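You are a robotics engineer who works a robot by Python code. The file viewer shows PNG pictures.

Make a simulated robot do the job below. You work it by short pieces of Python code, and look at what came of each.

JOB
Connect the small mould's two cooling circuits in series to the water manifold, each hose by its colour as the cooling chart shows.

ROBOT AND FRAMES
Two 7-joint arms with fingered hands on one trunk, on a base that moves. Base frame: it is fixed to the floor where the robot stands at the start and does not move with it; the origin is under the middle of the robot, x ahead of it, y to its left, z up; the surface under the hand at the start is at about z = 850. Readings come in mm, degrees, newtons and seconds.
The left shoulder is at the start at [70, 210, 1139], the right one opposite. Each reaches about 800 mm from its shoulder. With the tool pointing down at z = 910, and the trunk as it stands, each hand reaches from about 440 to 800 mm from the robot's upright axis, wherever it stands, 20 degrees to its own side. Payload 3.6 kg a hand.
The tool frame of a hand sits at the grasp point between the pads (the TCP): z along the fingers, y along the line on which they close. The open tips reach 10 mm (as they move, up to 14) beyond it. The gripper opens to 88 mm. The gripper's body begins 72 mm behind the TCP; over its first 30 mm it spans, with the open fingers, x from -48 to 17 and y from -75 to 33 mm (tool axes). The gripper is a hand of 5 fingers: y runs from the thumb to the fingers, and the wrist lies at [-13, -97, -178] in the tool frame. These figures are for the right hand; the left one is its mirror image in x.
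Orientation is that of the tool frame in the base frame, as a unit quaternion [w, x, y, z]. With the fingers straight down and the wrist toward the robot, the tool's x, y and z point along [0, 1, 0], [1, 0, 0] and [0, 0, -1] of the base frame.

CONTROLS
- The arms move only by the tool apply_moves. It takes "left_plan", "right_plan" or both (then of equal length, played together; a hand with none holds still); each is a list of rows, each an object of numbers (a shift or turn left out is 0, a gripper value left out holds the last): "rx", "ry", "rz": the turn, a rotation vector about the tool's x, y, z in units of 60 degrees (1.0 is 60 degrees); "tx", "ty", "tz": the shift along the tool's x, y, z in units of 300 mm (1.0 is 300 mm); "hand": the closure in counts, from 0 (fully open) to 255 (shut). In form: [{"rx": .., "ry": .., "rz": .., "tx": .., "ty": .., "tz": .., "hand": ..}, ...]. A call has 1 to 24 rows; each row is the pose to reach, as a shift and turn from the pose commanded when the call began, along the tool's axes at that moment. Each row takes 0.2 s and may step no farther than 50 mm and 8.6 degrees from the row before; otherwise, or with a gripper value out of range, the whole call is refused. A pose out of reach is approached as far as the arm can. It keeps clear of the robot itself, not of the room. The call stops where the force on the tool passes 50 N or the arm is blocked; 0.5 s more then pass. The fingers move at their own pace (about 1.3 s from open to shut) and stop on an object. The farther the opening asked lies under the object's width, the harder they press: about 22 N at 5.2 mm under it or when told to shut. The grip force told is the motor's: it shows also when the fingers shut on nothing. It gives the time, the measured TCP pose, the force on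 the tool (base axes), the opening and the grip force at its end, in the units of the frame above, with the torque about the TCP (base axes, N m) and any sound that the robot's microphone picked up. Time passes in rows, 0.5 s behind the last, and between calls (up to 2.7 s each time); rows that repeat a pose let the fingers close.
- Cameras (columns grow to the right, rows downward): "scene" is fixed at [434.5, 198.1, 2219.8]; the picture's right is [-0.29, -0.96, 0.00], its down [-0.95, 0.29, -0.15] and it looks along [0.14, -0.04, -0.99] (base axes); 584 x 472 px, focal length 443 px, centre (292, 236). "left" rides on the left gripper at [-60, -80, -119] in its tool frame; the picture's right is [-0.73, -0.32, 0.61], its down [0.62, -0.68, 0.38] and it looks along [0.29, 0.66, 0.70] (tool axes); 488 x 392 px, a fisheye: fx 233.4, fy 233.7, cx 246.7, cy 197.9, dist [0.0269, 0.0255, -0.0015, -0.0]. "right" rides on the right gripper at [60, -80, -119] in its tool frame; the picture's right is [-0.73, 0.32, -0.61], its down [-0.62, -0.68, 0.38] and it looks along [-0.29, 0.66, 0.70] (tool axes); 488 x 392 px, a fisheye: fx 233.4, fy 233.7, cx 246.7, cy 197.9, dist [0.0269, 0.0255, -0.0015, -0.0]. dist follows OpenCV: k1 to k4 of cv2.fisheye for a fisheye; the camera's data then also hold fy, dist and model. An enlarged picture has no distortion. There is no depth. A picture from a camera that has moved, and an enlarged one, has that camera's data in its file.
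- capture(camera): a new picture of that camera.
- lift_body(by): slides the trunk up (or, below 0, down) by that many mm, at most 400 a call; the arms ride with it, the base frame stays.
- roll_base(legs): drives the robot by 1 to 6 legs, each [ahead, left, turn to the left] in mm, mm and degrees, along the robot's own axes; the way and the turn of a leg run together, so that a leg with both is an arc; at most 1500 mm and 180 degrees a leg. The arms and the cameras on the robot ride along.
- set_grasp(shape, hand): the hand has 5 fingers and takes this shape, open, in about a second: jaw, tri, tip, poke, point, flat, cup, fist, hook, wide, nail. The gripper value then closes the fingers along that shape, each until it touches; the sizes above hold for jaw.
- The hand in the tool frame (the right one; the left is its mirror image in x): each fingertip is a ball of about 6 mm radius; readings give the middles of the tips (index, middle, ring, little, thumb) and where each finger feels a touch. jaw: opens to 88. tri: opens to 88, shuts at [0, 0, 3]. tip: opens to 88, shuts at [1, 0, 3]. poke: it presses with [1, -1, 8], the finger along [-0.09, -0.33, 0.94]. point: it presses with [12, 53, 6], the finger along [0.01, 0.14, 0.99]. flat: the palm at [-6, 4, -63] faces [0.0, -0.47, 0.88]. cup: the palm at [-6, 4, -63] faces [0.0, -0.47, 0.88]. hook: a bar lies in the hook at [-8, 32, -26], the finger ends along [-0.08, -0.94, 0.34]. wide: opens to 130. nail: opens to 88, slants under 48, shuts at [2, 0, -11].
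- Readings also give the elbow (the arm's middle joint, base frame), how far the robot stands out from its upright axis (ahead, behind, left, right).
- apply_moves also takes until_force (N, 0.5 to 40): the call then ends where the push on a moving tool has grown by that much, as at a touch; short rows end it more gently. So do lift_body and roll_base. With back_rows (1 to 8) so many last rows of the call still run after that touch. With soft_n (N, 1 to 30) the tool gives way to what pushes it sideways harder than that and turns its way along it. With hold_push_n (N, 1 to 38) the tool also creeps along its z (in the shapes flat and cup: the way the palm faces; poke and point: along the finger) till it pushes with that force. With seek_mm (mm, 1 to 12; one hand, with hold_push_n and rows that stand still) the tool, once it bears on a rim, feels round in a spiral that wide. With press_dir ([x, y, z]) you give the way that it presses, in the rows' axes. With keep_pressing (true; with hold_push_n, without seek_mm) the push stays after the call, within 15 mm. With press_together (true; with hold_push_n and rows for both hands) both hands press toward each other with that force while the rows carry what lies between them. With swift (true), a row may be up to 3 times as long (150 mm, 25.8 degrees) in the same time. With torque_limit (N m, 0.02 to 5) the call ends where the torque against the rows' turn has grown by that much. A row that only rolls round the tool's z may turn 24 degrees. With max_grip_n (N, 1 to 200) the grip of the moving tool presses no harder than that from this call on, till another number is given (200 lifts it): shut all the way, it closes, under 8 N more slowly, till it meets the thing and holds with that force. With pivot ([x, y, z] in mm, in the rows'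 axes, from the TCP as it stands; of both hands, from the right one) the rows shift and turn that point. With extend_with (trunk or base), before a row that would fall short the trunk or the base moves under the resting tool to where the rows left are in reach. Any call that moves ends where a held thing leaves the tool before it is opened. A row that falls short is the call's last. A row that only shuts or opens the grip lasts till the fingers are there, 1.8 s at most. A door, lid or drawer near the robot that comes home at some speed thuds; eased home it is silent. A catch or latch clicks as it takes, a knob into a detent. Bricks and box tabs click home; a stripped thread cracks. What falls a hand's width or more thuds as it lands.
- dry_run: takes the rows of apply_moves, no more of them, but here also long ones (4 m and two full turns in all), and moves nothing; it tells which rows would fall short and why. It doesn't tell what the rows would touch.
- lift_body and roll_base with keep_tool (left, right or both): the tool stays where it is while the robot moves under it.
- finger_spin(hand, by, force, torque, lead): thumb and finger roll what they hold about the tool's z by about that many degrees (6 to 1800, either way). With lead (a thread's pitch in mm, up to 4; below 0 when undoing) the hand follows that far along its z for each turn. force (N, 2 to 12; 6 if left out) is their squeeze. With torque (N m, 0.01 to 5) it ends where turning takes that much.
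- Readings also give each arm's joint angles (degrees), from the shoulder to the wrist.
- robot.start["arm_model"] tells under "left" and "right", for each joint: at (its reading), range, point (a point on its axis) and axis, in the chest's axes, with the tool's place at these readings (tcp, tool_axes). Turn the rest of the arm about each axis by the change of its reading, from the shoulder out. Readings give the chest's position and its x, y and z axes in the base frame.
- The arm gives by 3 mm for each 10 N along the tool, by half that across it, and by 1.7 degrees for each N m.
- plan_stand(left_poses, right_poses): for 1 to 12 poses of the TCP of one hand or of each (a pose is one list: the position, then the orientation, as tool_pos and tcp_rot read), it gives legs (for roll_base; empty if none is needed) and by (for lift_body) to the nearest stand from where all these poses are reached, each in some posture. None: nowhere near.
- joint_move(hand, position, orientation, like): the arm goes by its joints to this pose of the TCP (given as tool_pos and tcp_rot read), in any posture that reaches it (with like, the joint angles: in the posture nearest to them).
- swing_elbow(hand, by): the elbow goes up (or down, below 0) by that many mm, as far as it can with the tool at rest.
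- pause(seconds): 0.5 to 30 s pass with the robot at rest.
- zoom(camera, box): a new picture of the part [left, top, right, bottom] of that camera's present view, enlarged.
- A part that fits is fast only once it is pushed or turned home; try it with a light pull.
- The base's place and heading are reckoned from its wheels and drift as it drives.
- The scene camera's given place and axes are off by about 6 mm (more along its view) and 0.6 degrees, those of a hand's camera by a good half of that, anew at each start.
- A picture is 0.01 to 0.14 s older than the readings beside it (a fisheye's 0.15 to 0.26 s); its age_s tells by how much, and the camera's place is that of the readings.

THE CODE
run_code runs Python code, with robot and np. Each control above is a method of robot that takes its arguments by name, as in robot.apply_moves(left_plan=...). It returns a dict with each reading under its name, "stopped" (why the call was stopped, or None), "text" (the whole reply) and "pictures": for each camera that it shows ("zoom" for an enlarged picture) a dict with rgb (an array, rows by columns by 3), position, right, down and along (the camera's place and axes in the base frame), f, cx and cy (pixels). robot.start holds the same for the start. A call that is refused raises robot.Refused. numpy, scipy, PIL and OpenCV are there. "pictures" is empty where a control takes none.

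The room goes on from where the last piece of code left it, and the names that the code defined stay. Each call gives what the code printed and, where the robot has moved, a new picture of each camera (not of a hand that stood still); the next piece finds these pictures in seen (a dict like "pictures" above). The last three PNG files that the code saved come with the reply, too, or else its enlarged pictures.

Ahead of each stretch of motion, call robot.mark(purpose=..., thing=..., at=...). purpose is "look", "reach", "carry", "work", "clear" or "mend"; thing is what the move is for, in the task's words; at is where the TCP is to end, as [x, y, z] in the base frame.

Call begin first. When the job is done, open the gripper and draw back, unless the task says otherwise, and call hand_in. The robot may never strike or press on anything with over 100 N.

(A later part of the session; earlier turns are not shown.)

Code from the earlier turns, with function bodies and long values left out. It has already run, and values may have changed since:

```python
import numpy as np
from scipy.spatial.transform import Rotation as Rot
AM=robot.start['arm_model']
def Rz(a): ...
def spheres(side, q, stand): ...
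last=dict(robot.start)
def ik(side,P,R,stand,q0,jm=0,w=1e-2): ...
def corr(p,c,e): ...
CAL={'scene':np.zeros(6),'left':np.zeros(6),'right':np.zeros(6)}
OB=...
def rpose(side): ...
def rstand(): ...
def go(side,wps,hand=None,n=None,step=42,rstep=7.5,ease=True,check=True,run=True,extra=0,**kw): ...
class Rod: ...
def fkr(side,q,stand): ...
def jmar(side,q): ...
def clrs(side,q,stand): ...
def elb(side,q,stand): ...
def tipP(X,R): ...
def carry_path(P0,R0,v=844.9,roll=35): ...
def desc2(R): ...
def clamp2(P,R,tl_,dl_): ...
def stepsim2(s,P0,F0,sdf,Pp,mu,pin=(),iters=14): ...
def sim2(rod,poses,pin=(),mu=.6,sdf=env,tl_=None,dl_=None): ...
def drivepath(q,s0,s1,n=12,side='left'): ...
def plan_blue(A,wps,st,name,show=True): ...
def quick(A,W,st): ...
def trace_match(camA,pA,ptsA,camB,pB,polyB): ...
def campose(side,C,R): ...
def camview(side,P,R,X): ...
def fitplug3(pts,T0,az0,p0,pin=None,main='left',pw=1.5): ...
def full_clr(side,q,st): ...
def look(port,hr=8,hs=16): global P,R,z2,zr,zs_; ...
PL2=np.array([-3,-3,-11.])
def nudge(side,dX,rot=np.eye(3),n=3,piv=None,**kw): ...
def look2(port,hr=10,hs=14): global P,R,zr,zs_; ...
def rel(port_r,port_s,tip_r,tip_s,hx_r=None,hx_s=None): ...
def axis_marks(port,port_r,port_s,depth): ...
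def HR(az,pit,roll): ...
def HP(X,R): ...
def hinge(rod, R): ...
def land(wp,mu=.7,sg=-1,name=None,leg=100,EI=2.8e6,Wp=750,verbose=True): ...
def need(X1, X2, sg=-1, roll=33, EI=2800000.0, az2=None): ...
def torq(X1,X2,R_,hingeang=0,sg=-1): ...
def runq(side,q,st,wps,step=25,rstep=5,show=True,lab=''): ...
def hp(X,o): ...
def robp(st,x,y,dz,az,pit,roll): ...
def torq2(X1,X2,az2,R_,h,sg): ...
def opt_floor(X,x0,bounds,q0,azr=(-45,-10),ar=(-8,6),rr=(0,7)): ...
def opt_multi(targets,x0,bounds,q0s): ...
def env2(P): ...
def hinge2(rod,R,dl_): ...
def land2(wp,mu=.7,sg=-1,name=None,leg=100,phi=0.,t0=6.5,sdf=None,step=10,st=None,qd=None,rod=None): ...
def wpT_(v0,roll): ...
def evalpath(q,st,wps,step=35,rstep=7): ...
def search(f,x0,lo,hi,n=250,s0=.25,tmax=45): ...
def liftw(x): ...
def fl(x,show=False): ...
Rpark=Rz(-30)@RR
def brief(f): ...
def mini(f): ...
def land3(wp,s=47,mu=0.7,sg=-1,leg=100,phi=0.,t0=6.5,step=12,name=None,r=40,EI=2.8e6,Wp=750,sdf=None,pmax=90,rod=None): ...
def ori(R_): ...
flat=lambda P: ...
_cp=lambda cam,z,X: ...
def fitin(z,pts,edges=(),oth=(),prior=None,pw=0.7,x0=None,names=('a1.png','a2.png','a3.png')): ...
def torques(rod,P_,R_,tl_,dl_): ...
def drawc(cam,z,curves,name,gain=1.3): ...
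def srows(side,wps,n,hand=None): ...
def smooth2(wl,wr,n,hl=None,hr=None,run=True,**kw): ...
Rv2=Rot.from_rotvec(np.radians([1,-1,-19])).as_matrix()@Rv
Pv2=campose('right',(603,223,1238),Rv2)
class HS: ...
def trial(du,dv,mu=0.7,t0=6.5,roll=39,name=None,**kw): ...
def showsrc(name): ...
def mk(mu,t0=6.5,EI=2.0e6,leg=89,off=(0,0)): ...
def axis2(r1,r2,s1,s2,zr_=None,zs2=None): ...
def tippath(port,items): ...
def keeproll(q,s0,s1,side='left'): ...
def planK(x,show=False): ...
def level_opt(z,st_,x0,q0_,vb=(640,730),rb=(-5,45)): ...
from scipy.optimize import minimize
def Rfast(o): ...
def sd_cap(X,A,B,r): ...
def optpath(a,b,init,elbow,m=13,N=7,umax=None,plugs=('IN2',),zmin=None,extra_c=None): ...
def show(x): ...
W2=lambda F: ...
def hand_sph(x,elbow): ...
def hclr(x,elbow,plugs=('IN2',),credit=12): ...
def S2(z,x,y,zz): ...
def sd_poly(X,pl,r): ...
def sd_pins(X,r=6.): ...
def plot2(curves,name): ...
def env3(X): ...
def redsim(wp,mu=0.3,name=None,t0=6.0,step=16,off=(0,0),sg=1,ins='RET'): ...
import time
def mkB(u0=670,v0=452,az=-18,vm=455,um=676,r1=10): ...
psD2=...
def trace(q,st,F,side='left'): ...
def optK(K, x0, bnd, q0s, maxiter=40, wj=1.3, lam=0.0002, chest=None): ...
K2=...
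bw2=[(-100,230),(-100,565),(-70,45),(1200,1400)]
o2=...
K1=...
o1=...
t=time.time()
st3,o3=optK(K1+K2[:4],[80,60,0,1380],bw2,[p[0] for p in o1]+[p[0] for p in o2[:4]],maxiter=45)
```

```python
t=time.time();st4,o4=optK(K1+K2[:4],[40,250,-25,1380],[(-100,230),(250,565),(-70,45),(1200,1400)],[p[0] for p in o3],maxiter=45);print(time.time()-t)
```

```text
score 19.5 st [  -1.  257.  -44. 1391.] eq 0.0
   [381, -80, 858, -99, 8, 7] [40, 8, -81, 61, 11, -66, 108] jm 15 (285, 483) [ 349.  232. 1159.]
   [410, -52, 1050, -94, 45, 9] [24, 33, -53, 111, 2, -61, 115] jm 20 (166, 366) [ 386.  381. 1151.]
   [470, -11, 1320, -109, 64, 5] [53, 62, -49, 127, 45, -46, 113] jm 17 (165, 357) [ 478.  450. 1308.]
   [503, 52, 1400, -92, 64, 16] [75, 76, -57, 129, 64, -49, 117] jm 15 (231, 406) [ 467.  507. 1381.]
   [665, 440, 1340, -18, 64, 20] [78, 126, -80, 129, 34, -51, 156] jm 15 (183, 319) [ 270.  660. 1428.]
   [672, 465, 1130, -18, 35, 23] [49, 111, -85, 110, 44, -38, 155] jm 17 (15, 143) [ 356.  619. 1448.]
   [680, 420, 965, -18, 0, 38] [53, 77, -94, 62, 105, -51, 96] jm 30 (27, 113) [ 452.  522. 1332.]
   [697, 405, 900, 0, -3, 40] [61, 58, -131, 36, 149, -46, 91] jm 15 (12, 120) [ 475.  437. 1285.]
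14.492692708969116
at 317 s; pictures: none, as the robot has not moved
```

```python
def xf(st_from,st_to,P_,R_):
    Rb=Rz(st_to[2]-st_from[2]);return Rb@(P_-[st_from[0],st_from[1],st_from[3]])+[st_to[0],st_to[1],st_to[3]],Rb@R_
def seg(q,st,wps,lab,show=True):
    qs,m,err,tr=evalpath(q,np.array(st,float),wps);fc=[full_clr('left',x,st) for x in qs[::2]+[qs[-1]]]
    if show:print(f'  {lab:8s} jm {m.min():.0f} card {min(f[0] for f in fc)} mould {min(f[1] for f in fc)} err {err:.1f} q',qs[-1].round().astype(int).tolist(),'elb',elb('left',qs[-1],st).round())
    return qs[-1]
s0=rstand();qnow=np.array(last['left_joint angles'],float)
Pn,Rn=rpose('left')
Wout=[(Pn+[3,0,0]-15*Rn[:,2],Rn)]+W2([(688,699,928,3,-5,37),(690,692,1000,0,-3,34),(698,660,1100,-8,0,28),(700,560,1190,-35,0,18),(680,400,1220,-70,0,8),(633,230,1220,-105,0,4)])
qW=seg(qnow,s0,Wout,'out')
Flift=[(381,-76,900,-95,12,4),(395,-60,1000,-95,38,4),(430,-30,1150,-92,57,4),(460,-10,1320,-85,64,6),(470,20,1400,-78,64,8)]
Ffold=[(665,440,1300,-18,64,14),(672,452,1220,-18,52,20),(672,460,1130,-18,35,26),(672,455,1040,-18,15,32),(680,420,965,-18,0,38),(680,406,925,-10,-3,41),(680,404.7,901,0,-5,41),(700,404.7,900,0,-3,40)]
def chain(S1,S2):
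    print(S1,S2)
    q=seg(qW,S1,W2([(385,-76,980,-95,4,4),(381,-78,858.5,-95,4,4)]),'pick')
    q=seg(q,S1,W2(Flift),'lift')
    print('    after drive',(lambda P,R:((P+R@PL2).round(),np.round(ori(R))))(*fkr('left',q,np.array(S2,float))))
    q=seg(q,S2,W2([(665,440,1385,-18,64,14)]),'carry')
    q=seg(q,S2,W2(Ffold[:4]),'fold')
    q=seg(q,S2,W2(Ffold[4:]),'RET')
    q=seg(q,S2,W2([(685,405,940,0,-3,38),(650,455,950,0,0,15),(625,477,900,0,2,4),(625,477,858.5,0,2,4)]),'floor')
for S1,S2_ in [((-40,60,0,1390),(170,40,5,1390)),((-40,150,-20,1390),(140,100,-10,1390)),((-40,250,-35,1390),(100,170,-20,1390)),((-40,250,-40,1390),(50,250,-35,1390))]: chain(S1,S2_)
```

```text
out      jm 1 card 20 mould 22 err 0.0 q [-46, 146, 40, 130, 76, -70, 127] elb [ 677.  475. 1559.]
(-40, 60, 0, 1390) (170, 40, 5, 1390)
  pick     jm 0 card 303 mould 497 err 331.4 q [-66, 147, 38, 120, 62, -26, 88] elb [ 281.  424. 1478.]
  lift     jm 0 card 268 mould 468 err 46.8 q [-58, 146, 55, 104, 83, -1, 110] elb [ 263.  425. 1518.]
    after drive (array([ 718.,   64., 1374.]), array([-80.,  67.,  12.]))
  carry    jm 8 card 228 mould 365 err 0.0 q [-39, 91, 51, 124, 50, -50, 131] elb [ 223.  565. 1399.]
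  fold     jm 1 card 0 mould 104 err 11.1 q [-65, 144, 5, 88, 130, -14, 82] elb [ 442.  454. 1470.]
  RET      jm 0 card -5 mould 116 err 146.9 q [-66, 144, 8, 94, 123, -23, 107] elb [ 445.  452. 1466.]
  floor    jm 0 card -13 mould 131 err 160.4 q [-66, 146, 1, 105, 60, -35, 170] elb [ 447.  450. 1467.]
(-40, 150, -20, 1390) (140, 100, -10, 1390)
  pick     jm 0 card 321 mould 505 err 296.9 q [-66, 147, 31, 115, 58, -24, 108] elb [ 386.  385. 1476.]
  lift     jm 0 card 248 mould 448 err 44.0 q [-24, 147, 22, 117, 125, 6, 90] elb [ 275.  429. 1619.]
    after drive (array([ 685.,   98., 1416.]), array([-68.,  64.,  20.]))
  carry    jm 0 card 221 mould 354 err 10.6 q [7, 147, -37, 132, 162, 26, 58] elb [ 268.  478. 1638.]
  fold     jm 0 card -4 mould 93 err 0.0 q [-59, 140, -11, 95, 164, -5, 57] elb [ 487.  460. 1484.]
  RET      jm 0 card -4 mould 107 err 132.5 q [-63, 143, -7, 94, 163, -18, 80] elb [ 502.  442. 1474.]
  floor    jm 0 card -20 mould 102 err 149.7 q [-66, 147, -23, 100, 163, 1, 78] elb [ 511.  429. 1468.]
(-40, 250, -35, 1390) (100, 170, -20, 1390)
  pick     jm 0 card 340 mould 523 err 322.2 q [-66, 147, 38, 133, 41, -64, 147] elb [ 431.  364. 1478.]
  lift     jm 0 card 332 mould 517 err 0.0 q [-55, 131, 65, 126, 40, -57, 165] elb [ 413.  455. 1507.]
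    after drive (array([ 652.,   80., 1400.]), array([-63.,  64.,   8.]))
  carry    jm 4 card 228 mould 365 err 0.0 q [-41, 72, 64, 137, 41, -76, 134] elb [ 305.  640. 1329.]
  fold     jm 1 card -4 mould 93 err 0.1 q [-65, 101, 28, 98, 75, -41, 120] elb [ 411.  599. 1398.]
  RET      jm 0 card -3 mould 92 err 112.1 q [-66, 123, 9, 96, 102, -25, 134] elb [ 480.  529. 1432.]
  floor    jm 0 card -20 mould 75 err 142.4 q [-66, 145, -10, 101, 94, -29, 157] elb [ 522.  432. 1465.]
(-40, 250, -40, 1390) (50, 250, -35, 1390)
  pick     jm 0 card 359 mould 539 err 290.8 q [-66, 147, 33, 128, 38, -60, 157] elb [ 440.  324. 1476.]
  lift     jm 0 card 315 mould 500 err 0.0 q [-54, 122, 65, 130, 40, -61, 162] elb [ 427.  454. 1489.]
    after drive (array([ 578.,   65., 1400.]), array([-73.,  64.,   8.]))
  carry    jm 0 card 228 mould 365 err 0.0 q [-63, 68, 85, 137, 38, -81, 142] elb [ 332.  671. 1347.]
  fold     jm 0 card -4 mould 92 err 0.1 q [-66, 86, 36, 99, 69, -50, 123] elb [ 408.  633. 1366.]
  RET      jm 0 card 7 mould 96 err 95.4 q [-66, 118, 5, 90, 112, -26, 133] elb [ 502.  520. 1424.]
  floor    jm 0 card -24 mould 83 err 128.0 q [-66, 121, -4, 88, 103, -39, 134] elb [ 506.  511. 1428.]
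at 317 s; pictures: none, as the robot has not moved
```

```python
def krol(q,sa,sb,lab='keep'):
    o=keeproll(q,np.array(sa,float),np.array(sb,float));fc=[full_clr('left',*x) for x in o];P0=fkr('left',q,sa)[0]
    print(f'  {lab:8s} jm {min(jmar("left",x[0]) for x in o):.0f} card {min(f[0] for f in fc)} mould {min(f[1] for f in fc)} err {np.linalg.norm(fkr("left",*o[-1])[0]-P0):.1f} q',o[-1][0].round().astype(int).tolist(),'elb',elb('left',*o[-1]).round());return o[-1][0]
for top in [[(698,660,1100,-8,0,28)],[(698,660,1100,-8,0,28),(700,600,1160,-25,0,22)],[(695,650,1050,-5,0,25),(700,560,1080,-20,0,12)]]:
    Wout=[(Pn+[3,0,0]-15*Rn[:,2],Rn)]+W2([(688,699,928,3,-5,37),(690,692,1000,0,-3,34)]+top)
    qW0=seg(qnow,s0,Wout,'out')
    for S1 in [(-20,200,-25,1390),(0,280,-40,1390)]:
        q=krol(qW0,s0,S1)
        q=seg(q,S1,W2([(660,400,1150,-45,0,10),(480,60,1080,-85,4,4),(385,-76,950,-95,4,4),(381,-78,858.5,-95,4,4)]),'pick')
        q=seg(q,S1,W2(Flift),'lift')
```

```text
out      jm 12 card 23 mould 19 err 0.0 q [18, 131, -83, 132, 78, -30, 150] elb [ 597.  737. 1560.]
  keep     jm 2 card 10 mould 88 err 29.8 q [76, 68, -92, 33, 90, -71, 74] elb [ 371.  554. 1354.]
  pick     jm 0 card 15 mould 115 err 0.1 q [55, -11, -119, 48, 35, -59, 118] elb [ 308.  187. 1210.]
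  lift     jm 14 card 211 mould 412 err 0.0 q [104, 47, -90, 128, 41, -63, 152] elb [ 420.  456. 1445.]
  keep     jm 11 card 38 mould 88 err 0.0 q [24, 90, -49, 50, 97, -70, 82] elb [ 405.  617. 1378.]
  pick     jm 0 card 39 mould 100 err 317.1 q [-66, 147, 37, 133, 40, -62, 151] elb [ 480.  353. 1477.]
  lift     jm 0 card 311 mould 490 err 0.0 q [-61, 130, 74, 131, 40, -70, 166] elb [ 477.  439. 1490.]
  out      jm 3 card 21 mould 21 err 0.0 q [15, 138, -64, 141, 82, -43, 143] elb [ 582.  715. 1595.]
  keep     jm 8 card 66 mould 150 err 29.1 q [-52, 115, 17, 59, 107, -60, 75] elb [ 360.  561. 1451.]
  pick     jm 0 card 55 mould 165 err 304.9 q [-66, 147, 32, 116, 54, -27, 118] elb [ 425.  396. 1476.]
  lift     jm 0 card 207 mould 406 err 61.9 q [-23, 147, 19, 117, 107, 8, 109] elb [ 313.  454. 1621.]
  keep     jm 10 card 74 mould 150 err 0.0 q [3, 102, -31, 70, 96, -67, 83] elb [ 400.  617. 1442.]
  pick     jm 0 card 57 mould 151 err 318.3 q [-66, 147, 37, 133, 41, -63, 151] elb [ 480.  353. 1478.]
  lift     jm 0 card 311 mould 491 err 0.0 q [-58, 131, 71, 131, 40, -69, 167] elb [ 474.  439. 1498.]
  out      jm 3 card 20 mould 22 err 0.1 q [20, 107, -62, 138, 62, -76, 169] elb [ 662.  734. 1453.]
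  keep     jm 2 card 32 mould 79 err 90.9 q [-64, 123, 28, 63, 86, -54, 104] elb [ 392.  519. 1443.]
  pick     jm 0 card 62 mould 167 err 304.9 q [-66, 147, 32, 117, 53, -27, 118] elb [ 425.  396. 1476.]
  lift     jm 0 card 200 mould 398 err 61.6 q [-23, 147, 20, 116, 101, 6, 116] elb [ 312.  454. 1622.]
  keep     jm 7 card 47 mould 80 err 0.0 q [26, 87, -47, 76, 67, -74, 106] elb [ 410.  611. 1365.]
  pick     jm 0 card 32 mould 100 err 316.3 q [-66, 147, 37, 133, 40, -62, 151] elb [ 480.  353. 1477.]
  lift     jm 0 card 311 mould 490 err 0.0 q [-61, 130, 74, 131, 40, -70, 166] elb [ 477.  439. 1490.]
at 317 s; pictures: none, as the robot has not moved
```

```python
def chain(S1,S2,q0_):
    S1=np.array(S1,float);q,e=ik('left',*hp((385,-70,980),(-95,4,4)),S1,np.array(q0_,float),jm=5);print(S1,S2,q.round(),round(e,1))
    q=seg(q,S1,W2([(381,-78,858.5,-95,4,4)]),'pick')
    q=seg(q,S1,W2(Flift),'lift')
    print('    after drive',(lambda P,R:((P+R@PL2).round(),np.round(ori(R))))(*fkr('left',q,np.array(S2,float))))
    q=seg(q,S2,W2([(665,440,1385,-18,64,14)]),'carry')
    q=seg(q,S2,W2(Ffold[:4]),'fold')
    q=seg(q,S2,W2(Ffold[4:]),'RET')
    q=seg(q,S2,W2([(685,405,940,0,-3,38),(650,455,950,0,0,15),(625,477,900,0,2,4),(625,477,858.5,0,2,4)]),'floor')
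for S1,S2_ in [((-40,60,0,1390),(170,40,5,1390)),((-40,150,-20,1390),(140,100,-10,1390)),((-40,200,-30,1390),(100,170,-20,1390))]:
    for q0_ in ([30,20,-70,85,5,-45,80],[15,25,-35,90,-20,-50,70]): chain(S1,S2_,q0_)
```

```text
[ -40.   60.    0. 1390.] (170, 40, 5, 1390) [ 56.   1. -97.  86.  22. -76.  93.] 0.0
  pick     jm 9 card 347 mould 548 err 0.0 q [45, -8, -103, 58, 14, -57, 95] elb [ 235.  203. 1173.]
  lift     jm 23 card 295 mould 490 err 0.0 q [82, 37, -67, 117, 54, -53, 117] elb [ 289.  433. 1366.]
    after drive (array([ 682.,   45., 1400.]), array([-73.,  64.,   8.]))
  carry    jm 14 card 227 mould 365 err 0.0 q [72, 89, -60, 124, 50, -50, 130] elb [ 224.  565. 1395.]
  fold     jm 19 card -4 mould 93 err 0.0 q [61, 63, -80, 83, 74, -57, 91] elb [ 340.  530. 1315.]
  RET      jm 15 card -5 mould 97 err 0.1 q [56, 29, -81, 31, 84, -64, 86] elb [ 445.  399. 1236.]
  floor    jm 9 card 11 mould 105 err 0.0 q [53, 41, -101, 61, 44, -64, 134] elb [ 401.  451. 1234.]
[ -40.   60.    0. 1390.] (170, 40, 5, 1390) [ 10. -16. -43.  86. -22. -76.  40.] 0.0
  pick     jm 6 card 472 mould 680 err 0.0 q [12, -17, -43, 58, -27, -53, 53] elb [ 111.  162. 1115.]
  lift     jm 0 card 302 mould 500 err 0.0 q [54, 14, -32, 117, 44, -80, 92] elb [ 287.  333. 1236.]
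    after drive (array([ 682.,   45., 1400.]), array([-73.,  64.,   8.]))
  carry    jm 0 card 153 mould 354 err 0.0 q [23, 57, 9, 124, 45, -76, 105] elb [ 287.  523. 1251.]
  fold     jm 0 card -4 mould 93 err 0.0 q [26, 47, -21, 83, 49, -81, 77] elb [ 321.  483. 1207.]
  RET      jm 1 card 0 mould 97 err 0.1 q [47, 25, -45, 31, 53, -72, 82] elb [ 434.  386. 1211.]
  floor    jm 13 card 26 mould 105 err 0.0 q [58, 39, -111, 61, 49, -61, 137] elb [ 413.  448. 1247.]
[ -40.  150.  -20. 1390.] (140, 100, -10, 1390) [  68.    5. -109.   85.   34.  -76.  114.] 0.0
  pick     jm 8 card 324 mould 521 err 0.0 q [54, -5, -114, 56, 27, -60, 114] elb [ 301.  193. 1202.]
  lift     jm 18 card 230 mould 428 err 0.0 q [97, 51, -83, 126, 44, -58, 141] elb [ 373.  458. 1421.]
    after drive (array([ 665.,   61., 1400.]), array([-68.,  64.,   8.]))
  carry    jm 5 card 228 mould 365 err 0.0 q [97, 104, -82, 133, 47, -58, 137] elb [ 248.  605. 1388.]
  fold     jm 9 card -4 mould 93 err 0.0 q [76, 79, -105, 95, 74, -48, 106] elb [ 374.  575. 1362.]
  RET      jm 27 card -7 mould 97 err 0.0 q [61, 48, -105, 53, 101, -52, 102] elb [ 471.  470. 1275.]
  floor    jm 17 card 16 mould 105 err 0.0 q [63, 49, -124, 72, 56, -59, 153] elb [ 466.  477. 1276.]
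[ -40.  150.  -20. 1390.] (140, 100, -10, 1390) [ 10. -18. -31.  85. -32. -76.  48.] 4.6
  pick     jm 5 card 432 mould 654 err 0.0 q [14, -18, -30, 56, -36, -56, 63] elb [ 147.  189. 1119.]
  lift     jm 1 card 229 mould 428 err 0.0 q [60, 35, -39, 126, 39, -80, 115] elb [ 375.  395. 1278.]
    after drive (array([ 665.,   61., 1400.]), array([-68.,  64.,   8.]))
  carry    jm 1 card 141 mould 335 err 0.0 q [37, 119, -38, 133, 40, -40, 161] elb [ 232.  581. 1508.]
  fold     jm 1 card -4 mould 93 err 0.0 q [21, 75, -39, 95, 66, -60, 100] elb [ 349.  574. 1307.]
  RET      jm 6 card -22 mould 97 err 0.0 q [35, 43, -45, 53, 63, -72, 99] elb [ 427.  462. 1206.]
  floor    jm 0 card -7 mould 105 err 0.0 q [30, 51, -68, 72, 33, -74, 136] elb [ 397.  496. 1212.]
[ -40.  200.  -30. 1390.] (100, 170, -20, 1390) [  70.    8. -110.   83.   38.  -76.  120.] 0.0
  pick     jm 8 card 323 mould 521 err 0.0 q [56, -4, -115, 53, 32, -60, 118] elb [ 314.  188. 1209.]
  lift     jm 15 card 213 mould 414 err 0.0 q [101, 55, -86, 129, 41, -63, 147] elb [ 411.  456. 1428.]
    after drive (array([ 634.,   81., 1400.]), array([-68.,  64.,   8.]))
  carry    jm 3 card 228 mould 365 err 0.0 q [102, 106, -86, 137, 42, -69, 143] elb [ 288.  649. 1380.]
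  fold     jm 6 card -4 mould 93 err 0.0 q [80, 84, -110, 98, 71, -48, 117] elb [ 395.  609. 1369.]
  RET      jm 31 card -5 mould 97 err 0.0 q [63, 52, -110, 55, 106, -48, 109] elb [ 485.  495. 1285.]
  floor    jm 12 card 14 mould 105 err 0.0 q [66, 50, -130, 73, 63, -58, 160] elb [ 489.  487. 1284.]
[ -40.  200.  -30. 1390.] (100, 170, -20, 1390) [ 12. -18. -24.  83. -34. -76.  52.] 7.6
  pick     jm 5 card 413 mould 632 err 0.0 q [18, -18, -24, 53, -39, -57, 68] elb [ 169.  200. 1125.]
  lift     jm 2 card 205 mould 403 err 0.1 q [70, 48, -52, 129, 38, -77, 130] elb [ 418.  425. 1332.]
    after drive (array([ 633.,   81., 1400.]), array([-68.,  64.,   8.]))
  carry    jm 2 card 175 mould 353 err 0.0 q [57, 112, -50, 137, 41, -58, 156] elb [ 271.  645. 1457.]
  fold     jm 1 card -4 mould 93 err 0.0 q [39, 83, -65, 98, 68, -53, 115] elb [ 384.  613. 1349.]
  RET      jm 16 card -26 mould 97 err 0.0 q [41, 52, -66, 55, 79, -62, 110] elb [ 452.  506. 1238.]
  floor    jm 3 card 1 mould 105 err 0.0 q [37, 55, -81, 73, 42, -73, 147] elb [ 433.  522. 1231.]
at 317 s; pictures: none, as the robot has not moved
```

```python
Ffold=[(655,436,1300,-18,64,12),(675,448,1220,-18,52,18),(697,456,1130,-18,35,21),(702,450,1045,-18,15,27),(684,420,968,-18,0,37),(680,406,925,-10,-3,41),(680,404.7,901,0,-5,41),(700,404.7,900,0,-3,40)]
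for S1,S2_ in [((-40,60,0,1390),(150,40,0,1390)),((-60,120,-15,1390),(130,80,-8,1390))]: chain(S1,S2_,[30,25,-70,85,5,-45,80])
toW=lambda F:[(tuple(f[:3]),tuple(f[3:])) for f in F]
wC=toW([(655,436,1330,-18,64,12)]+Ffold[:-1])
for i,mu in enumerate((0.25,0.5,0.9)): h=redsim(wC,mu,f'a{i+1}.png')
```

```text
[ -40.   60.    0. 1390.] (150, 40, 0, 1390) [ 56.   1. -97.  86.  22. -76.  93.] 0.0
  pick     jm 9 card 347 mould 548 err 0.0 q [45, -8, -103, 58, 14, -57, 95] elb [ 235.  203. 1173.]
  lift     jm 23 card 295 mould 490 err 0.0 q [82, 37, -67, 117, 54, -53, 117] elb [ 289.  433. 1366.]
    after drive (array([ 660.,    0., 1400.]), array([-78.,  64.,   8.]))
  carry    jm 12 card 222 mould 365 err 0.0 q [72, 95, -60, 123, 51, -48, 131] elb [ 220.  560. 1404.]
  fold     jm 16 card 22 mould 89 err 0.0 q [62, 63, -80, 79, 69, -58, 94] elb [ 365.  512. 1317.]
  RET      jm 15 card -3 mould 94 err 0.2 q [55, 32, -80, 28, 87, -63, 84] elb [ 447.  389. 1237.]
  floor    jm 11 card 12 mould 105 err 0.0 q [52, 44, -99, 60, 45, -63, 134] elb [ 403.  445. 1238.]
[ -60.  120.  -15. 1390.] (130, 80, -8, 1390) [  62.    6. -101.   84.   28.  -76.  104.] 0.0
  pick     jm 9 card 332 mould 530 err 0.0 q [50, -4, -106, 55, 21, -58, 105] elb [ 268.  200. 1189.]
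  lift     jm 22 card 258 mould 454 err 0.0 q [88, 48, -73, 121, 48, -56, 129] elb [ 333.  450. 1390.]
    after drive (array([ 668.,   45., 1400.]), array([-71.,  64.,   8.]))
  carry    jm 9 card 228 mould 365 err 0.0 q [83, 102, -71, 128, 48, -53, 136] elb [ 234.  588. 1404.]
  fold     jm 11 card 22 mould 89 err 0.0 q [68, 71, -91, 85, 70, -54, 104] elb [ 381.  542. 1341.]
  RET      jm 21 card -9 mould 94 err 0.0 q [56, 43, -91, 42, 95, -58, 95] elb [ 453.  439. 1254.]
  floor    jm 14 card 12 mould 105 err 0.0 q [56, 49, -110, 66, 52, -61, 144] elb [ 433.  467. 1257.]
mu 0.25 hang [645. 452. 873.] tilt 4 (az -2 pit -4) phi 0 yaw -2 free barb [677. 491. 856.] az 6 | after [677. 492. 856.] 4 pin min 3.3
mu 0.5 hang [645. 452. 873.] tilt 4 (az -2 pit -3) phi 0 yaw -3 free barb [624. 477. 856.] az -2 | after [626. 478. 856.] 0 pin min 2.2
mu 0.9 hang [645. 452. 873.] tilt 4 (az -2 pit -4) phi 0 yaw -2 free barb [611. 472. 854.] az -11 | after [612. 472. 855.] -10 pin min 1.8
at 317 s; pictures: a1.png, a2.png, a3.png
```

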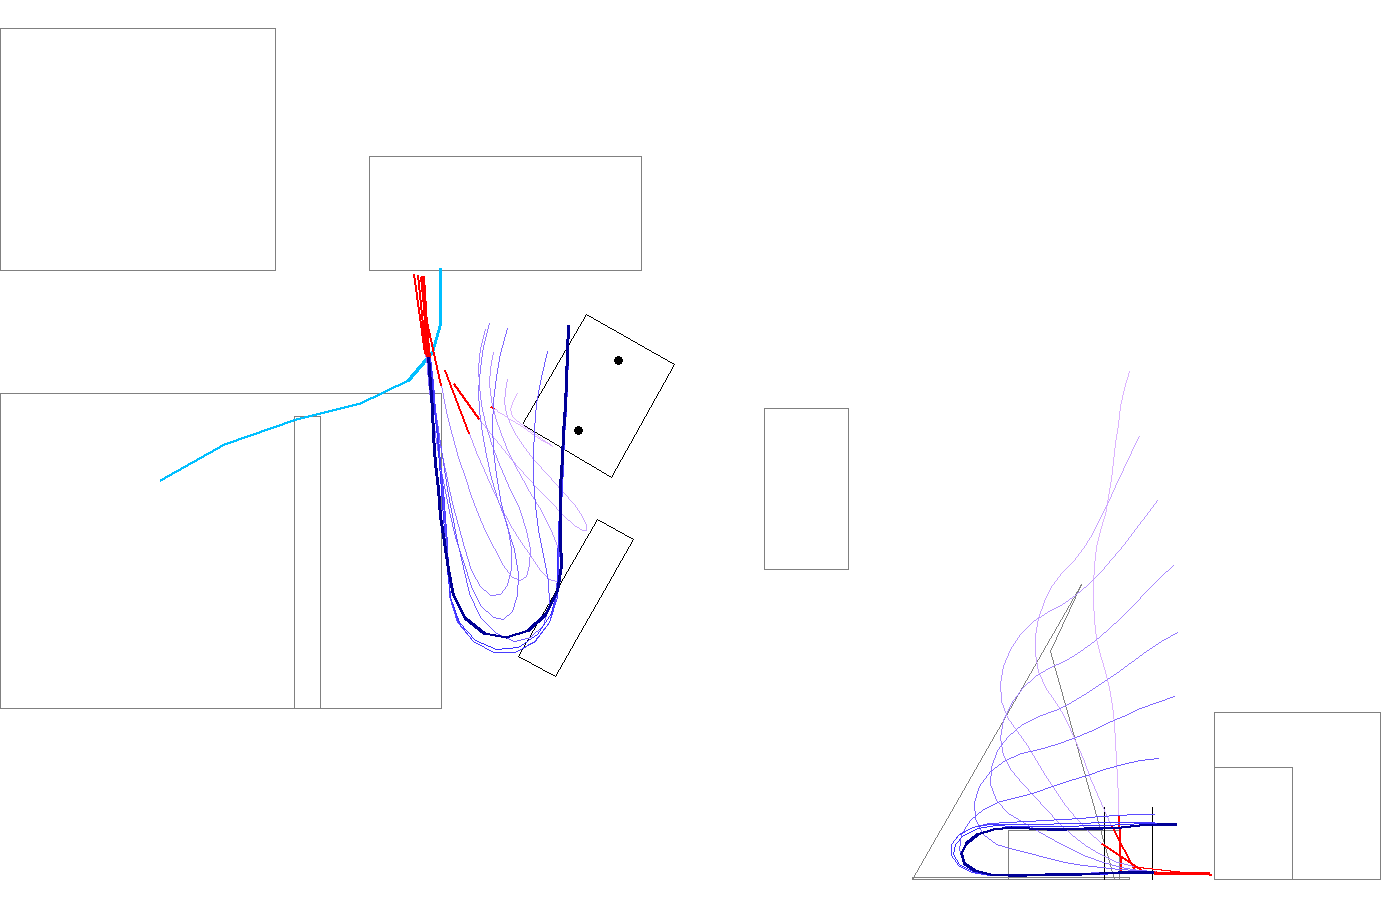

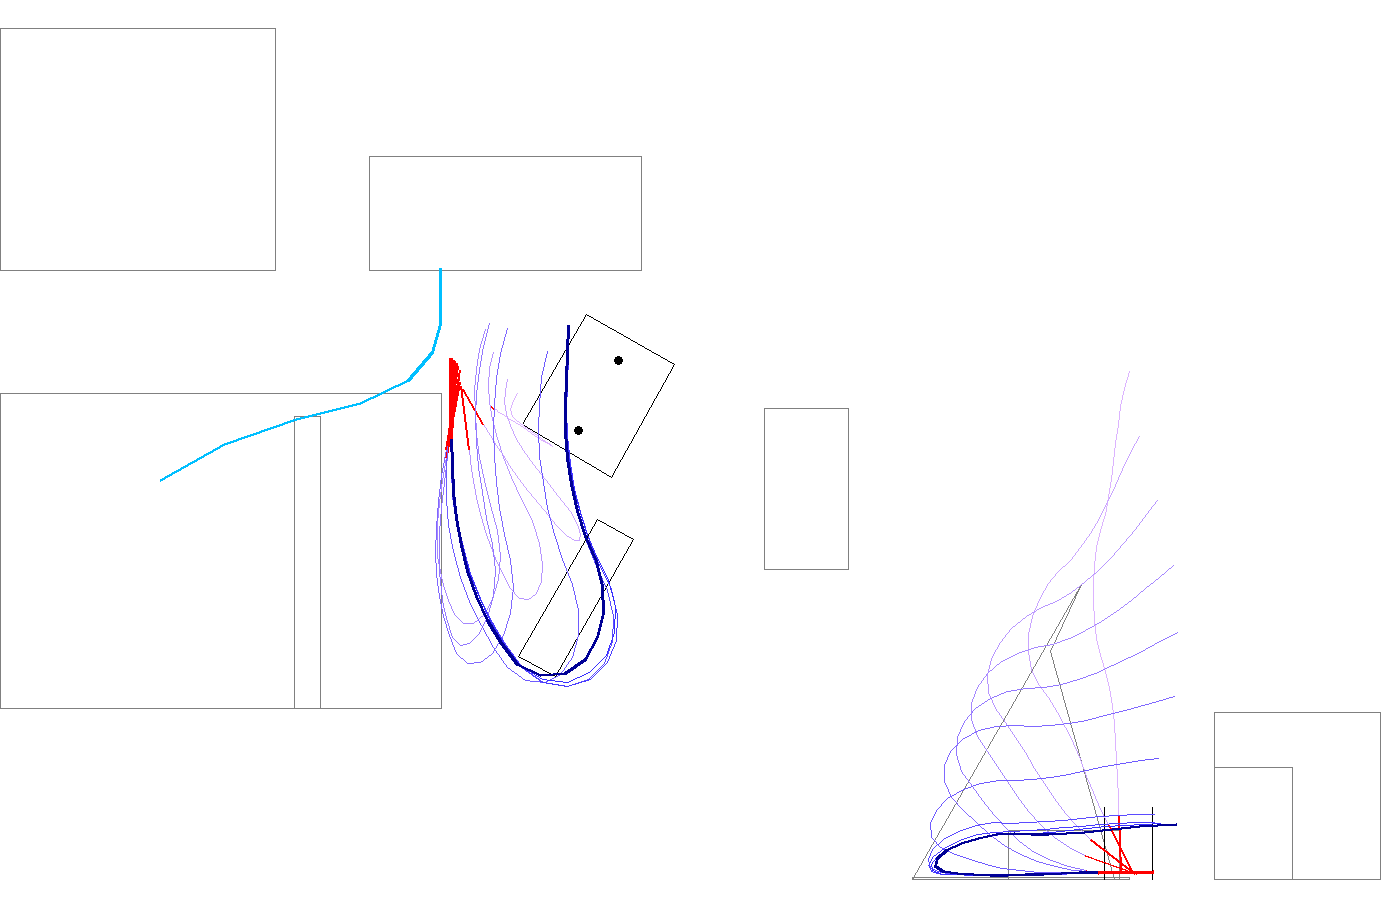

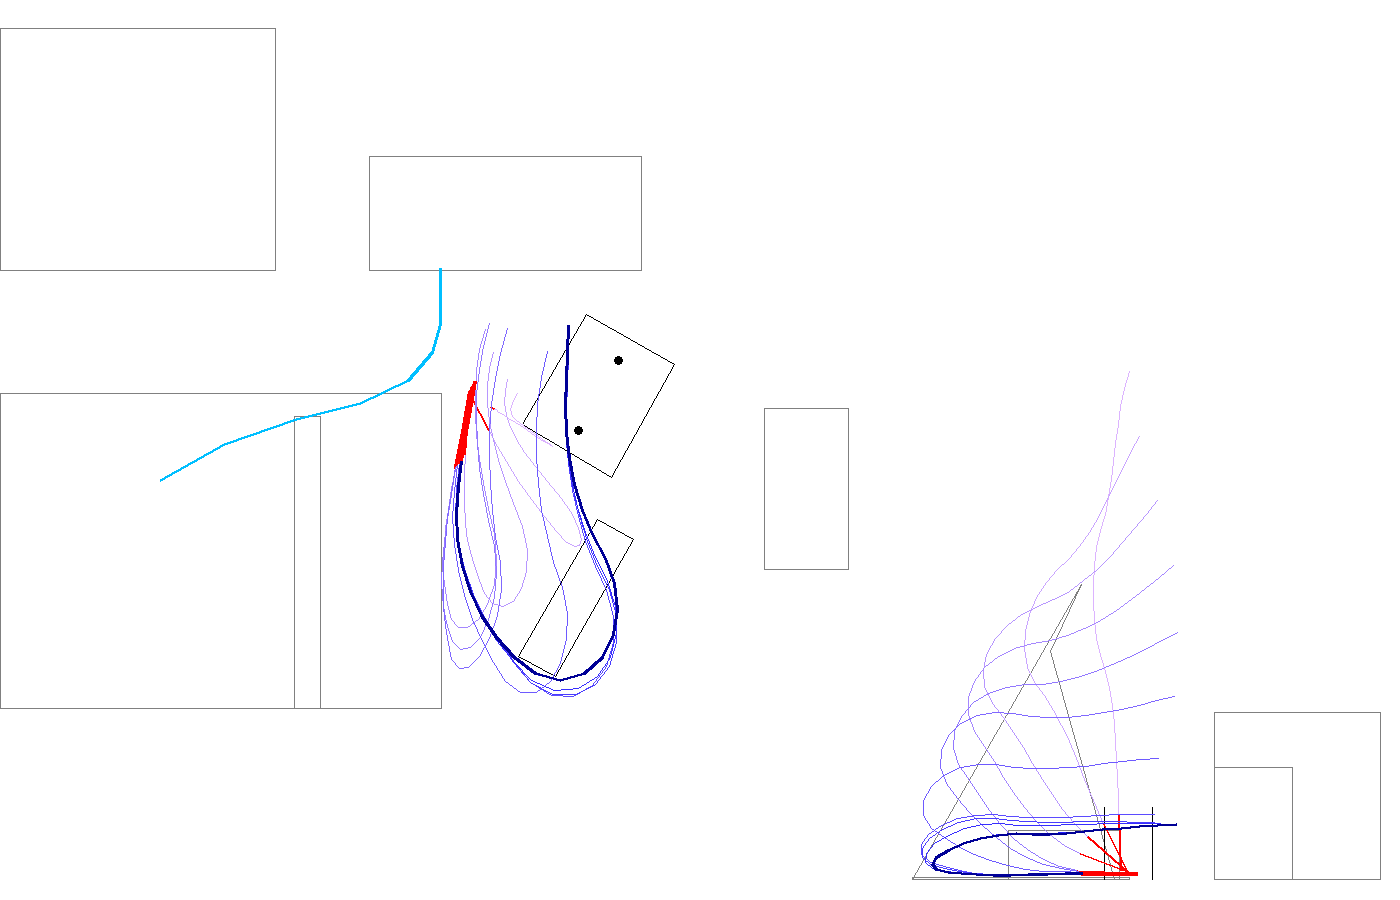

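```python
elR=np.array([350,500,1320.])
def hc(F):
    F=np.array(F,float);o=[]
    for a,b in zip(F[:-1],F[1:]):
        m=[hclr(a*(1-t)+b*t,elR,('FLOW',)) for t in(0.25,0.5,0.75,1)];m=np.min(m,0);o.append(f'{m[:21].min():.0f}/{m[21:26].min():.0f}/{m[27:].min():.0f}')
    print('   clr',' '.join(o))
tail=[(684,420,968,-18,0,37),(680,406,925,-10,-3,41),(680,404.7,901,0,-5,41)]
V1=[(615,432,1330,-18,64,10),(612,432,1300,-18,64,10),(610,436,1220,-18,56,12),(640,436,1130,-18,40,12),(690,445,1045,-18,18,22)]+tail
hc(V1)
for i,mu in enumerate((0.25,0.5,0.9)): h=redsim(toW(V1),mu,f'a{i+1}.png')
```

```text
   clr 147/183/268 73/121/222 -4/46/155 -1/2/73 21/17/33 21/47/4 19/47/-5
mu 0.25 hang [605. 448. 873.] tilt 4 (az -2 pit -4) phi 0 yaw -2 free barb [661. 517. 856.] az 22 | after [663. 518. 856.] 20 pin min 3.2
mu 0.5 hang [605. 448. 873.] tilt 6 (az 1 pit -6) phi 0 yaw 1 free barb [577. 440. 856.] az 42 | after [577. 439. 856.] 43 pin min 3.4
mu 0.9 hang [605. 448. 873.] tilt 6 (az 1 pit -6) phi 0 yaw 1 free barb [564. 442. 856.] az 26 | after [564. 443. 857.] 28 pin min 2.8
at 317 s; pictures: a1.png, a2.png, a3.png
```

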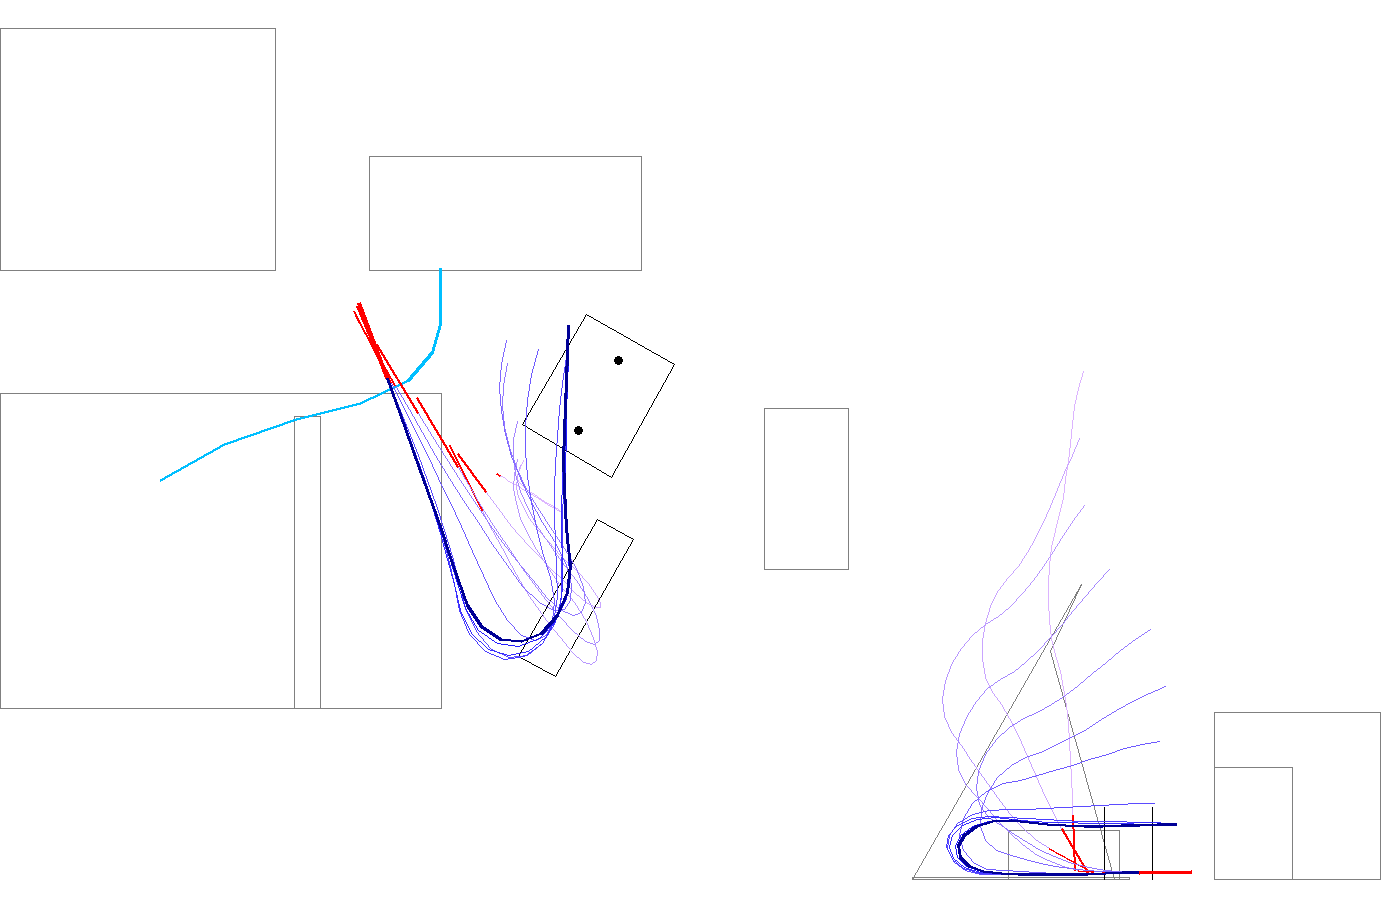

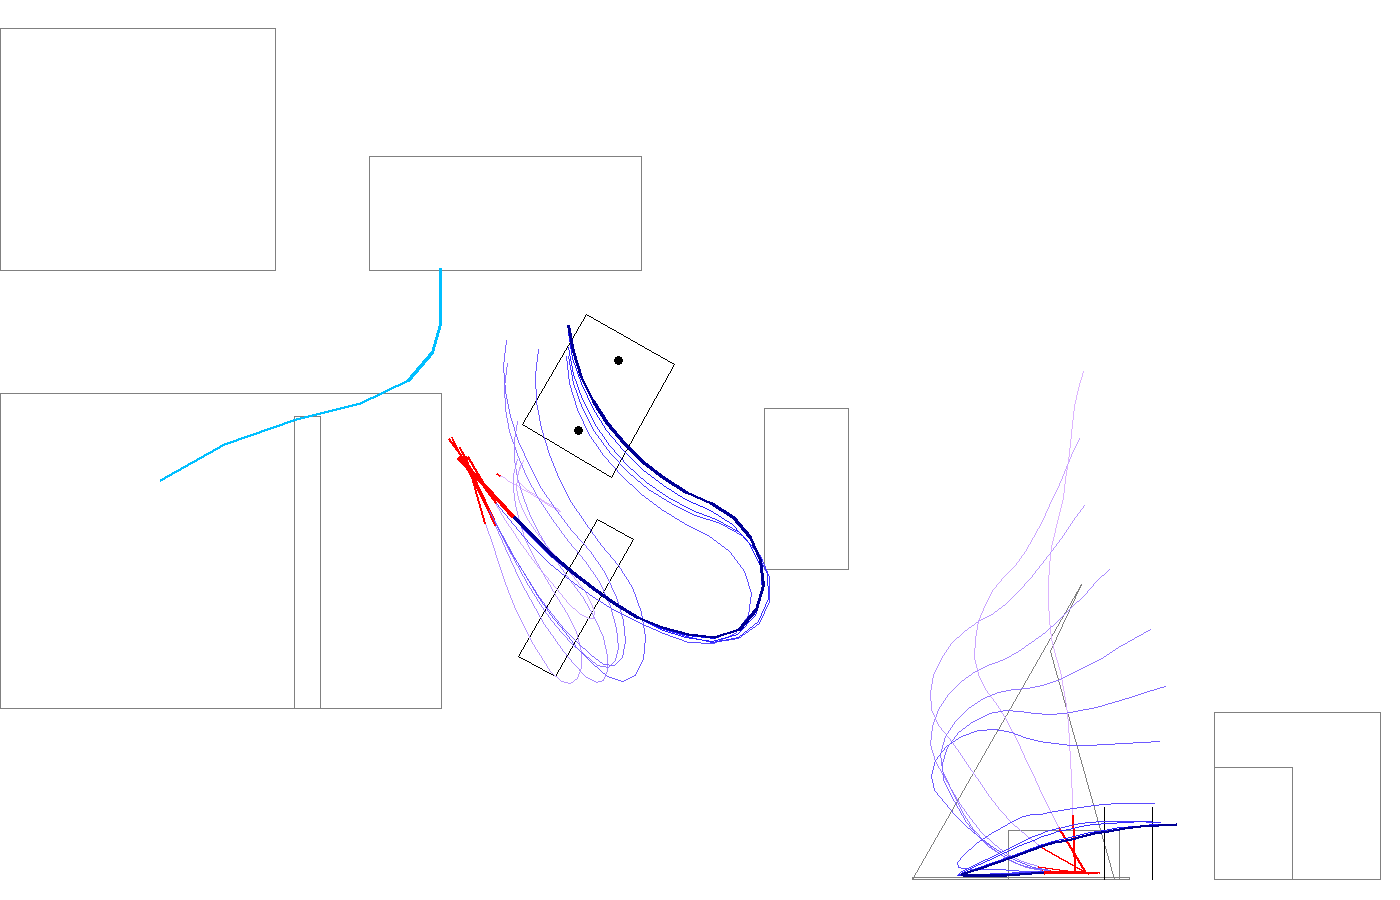

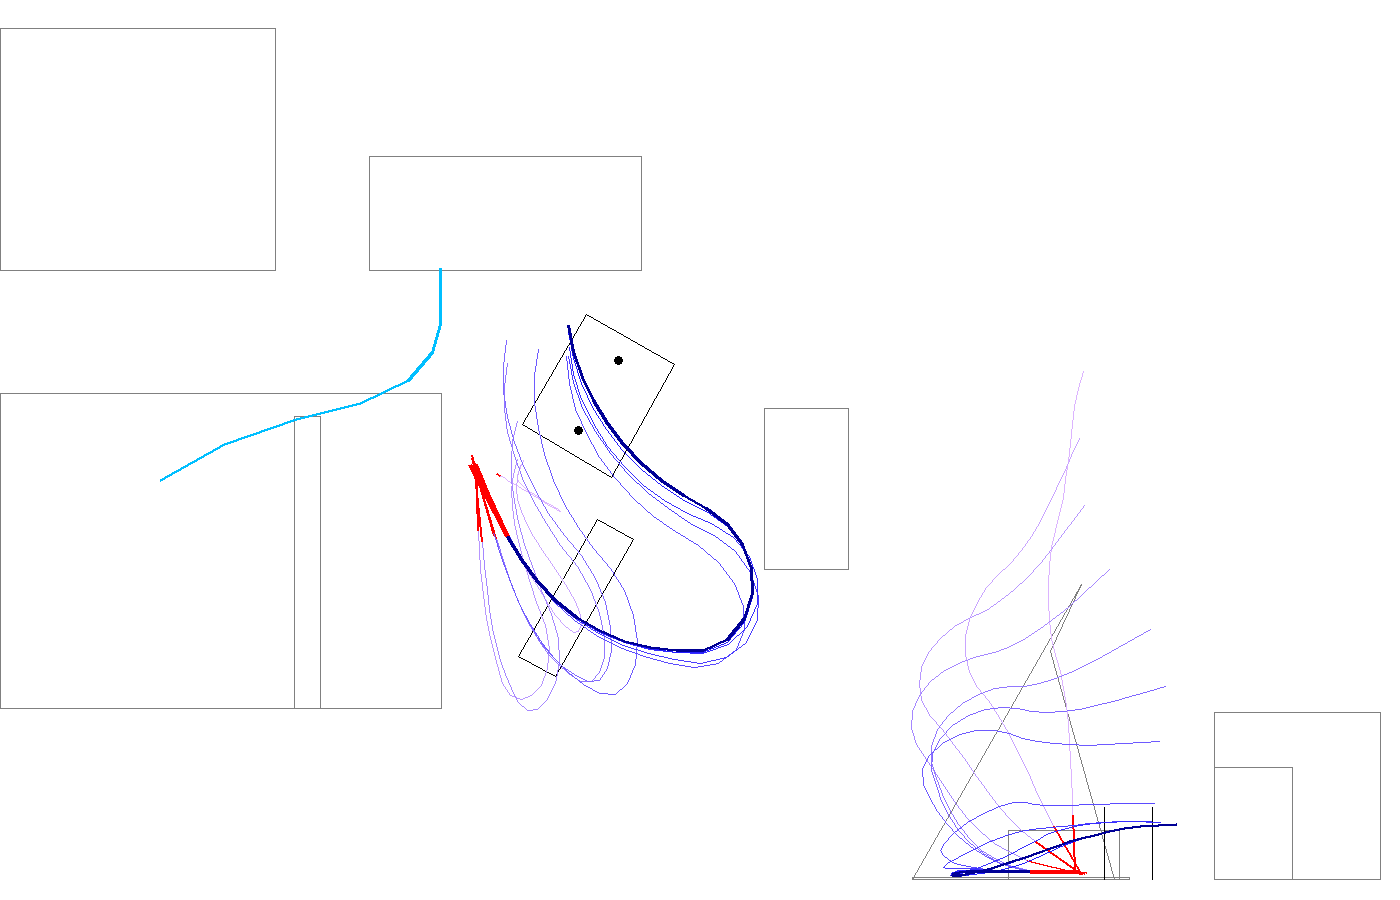

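```python
Ffold=[(655,436,1300,-18,64,12),(675,448,1220,-18,52,18),(697,456,1130,-18,35,20),(700,450,1045,-18,15,23),(684,420,968,-18,0,28),(682,406,928,-10,-5,37),(681,404.7,903,0,-6,40),(700,404.7,900,0,-4,38)]
for S1,S2_ in [((-60,-20,0,1390),(185,0,5,1390)),((-40,30,-5,1390),(170,0,-3,1390)),((-40,60,-10,1390),(150,20,-10,1390))]: chain(S1,S2_,[40,35,-80,85,15,-45,80])
wC=toW([(655,436,1330,-18,64,12)]+Ffold[:-1])
for i,mu in enumerate((0.35,0.5,0.9)): h=redsim(wC,mu,None)
```

```text
[ -60.  -20.    0. 1390.] (185, 0, 5, 1390) [ 47.  16. -85.  96.  16. -76.  80.] 0.0
  pick     jm 9 card 372 mould 578 err 0.0 q [39, 8, -89, 71, 7, -57, 84] elb [ 201.  204. 1150.]
  lift     jm 24 card 346 mould 544 err 0.0 q [74, 47, -57, 116, 66, -50, 100] elb [ 231.  399. 1345.]
    after drive (array([ 709.,   86., 1400.]), array([-73.,  64.,   8.]))
  carry    jm 18 card 228 mould 365 err 0.0 q [62, 96, -51, 121, 57, -42, 125] elb [ 206.  523. 1411.]
  fold     jm 19 card 20 mould 92 err 0.0 q [55, 62, -71, 82, 61, -61, 93] elb [ 353.  487. 1302.]
  RET      jm 11 card 13 mould 96 err 0.1 q [53, 31, -71, 29, 76, -67, 82] elb [ 450.  369. 1231.]
  floor    jm 8 card 14 mould 105 err 0.0 q [45, 45, -86, 61, 37, -64, 127] elb [ 385.  427. 1223.]
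[ -40.   30.   -5. 1390.] (170, 0, -3, 1390) [  61.   11. -103.   96.   24.  -76.  101.] 0.0
  pick     jm 9 card 334 mould 532 err 0.0 q [49, 3, -108, 70, 15, -60, 104] elb [ 272.  205. 1182.]
  lift     jm 20 card 293 mould 490 err 0.0 q [92, 52, -78, 123, 57, -45, 122] elb [ 275.  440. 1405.]
    after drive (array([ 680.,    8., 1400.]), array([-76.,  64.,   8.]))
  carry    jm 10 card 228 mould 365 err 0.0 q [90, 106, -77, 122, 59, -43, 120] elb [ 206.  513. 1396.]
  fold     jm 18 card 20 mould 92 err 0.0 q [73, 74, -99, 84, 70, -50, 98] elb [ 371.  488. 1352.]
  RET      jm 21 card 17 mould 96 err 0.0 q [58, 43, -96, 37, 100, -58, 85] elb [ 462.  386. 1257.]
  floor    jm 20 card 21 mould 105 err 0.0 q [58, 52, -115, 64, 52, -54, 139] elb [ 432.  423. 1266.]
[ -40.   60.  -10. 1390.] (150, 20, -10, 1390) [  65.   11. -107.   95.   28.  -76.  108.] 0.0
  pick     jm 8 card 327 mould 525 err 0.0 q [52, 2, -112, 69, 19, -61, 110] elb [ 294.  199. 1193.]
  lift     jm 18 card 272 mould 470 err 0.0 q [97, 54, -82, 126, 52, -47, 130] elb [ 302.  450. 1417.]
    after drive (array([ 660.,  -20., 1400.]), array([-78.,  64.,   8.]))
  carry    jm 6 card 228 mould 365 err 0.0 q [96, 113, -82, 124, 58, -46, 120] elb [ 211.  522. 1383.]
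  fold     jm 15 card 20 mould 92 err 0.0 q [78, 80, -107, 87, 71, -48, 102] elb [ 380.  497. 1365.]
  RET      jm 26 card 17 mould 96 err 0.0 q [59, 50, -105, 43, 108, -54, 88] elb [ 471.  400. 1272.]
  floor    jm 23 card 23 mould 105 err 0.0 q [61, 55, -124, 66, 56, -50, 146] elb [ 454.  424. 1281.]
mu 0.35 hang [645. 452. 873.] tilt 5 (az -2 pit -4) phi 0 yaw -3 free barb [636. 479. 856.] az 10 | after [636. 481. 856.] 7 pin min 1.7
mu 0.5 hang [645. 452. 873.] tilt 5 (az -3 pit -4) phi 0 yaw -3 free barb [626. 481. 856.] az 1 | after [627. 481. 856.] 3 pin min 2.2
mu 0.9 hang [645. 452. 873.] tilt 5 (az -2 pit -4) phi 0 yaw -3 free barb [610. 471. 855.] az -10 | after [612. 471. 856.] -9 pin min 1.9
at 317 s; pictures: none, as the robot has not moved
```

```python
for top in [[(715,690,1100,-4,0,30),(745,690,1180,-8,0,28)],[(720,695,1100,-4,0,30),(760,700,1180,-10,0,24)]]:
    Wout=[(Pn+[3,0,0]-15*Rn[:,2],Rn)]+W2([(688,699,928,3,-5,37),(692,697,1000,0,-3,34)]+top)
    qW0=seg(qnow,s0,Wout,'out'); print({k:v for k,v in clrs('left',qW0,s0).items()})
    go('left',Wout,run=False)
print(Rpark.round(2), Rv2.round(2), Pv2, last['right_joint angles'])
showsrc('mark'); print(last['left_width'],last['left_contact_force'])
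```

```text
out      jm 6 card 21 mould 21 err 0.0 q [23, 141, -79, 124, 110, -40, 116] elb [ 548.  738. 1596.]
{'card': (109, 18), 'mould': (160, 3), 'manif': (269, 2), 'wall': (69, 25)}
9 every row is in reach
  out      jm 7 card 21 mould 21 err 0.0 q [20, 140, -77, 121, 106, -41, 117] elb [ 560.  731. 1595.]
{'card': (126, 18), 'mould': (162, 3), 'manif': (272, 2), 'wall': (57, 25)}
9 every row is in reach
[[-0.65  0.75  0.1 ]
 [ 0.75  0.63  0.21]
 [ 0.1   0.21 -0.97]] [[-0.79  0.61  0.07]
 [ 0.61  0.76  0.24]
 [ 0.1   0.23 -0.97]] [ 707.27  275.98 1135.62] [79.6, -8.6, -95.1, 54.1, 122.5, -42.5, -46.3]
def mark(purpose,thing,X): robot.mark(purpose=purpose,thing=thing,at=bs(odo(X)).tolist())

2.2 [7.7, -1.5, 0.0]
at 317 s; pictures: scene
```

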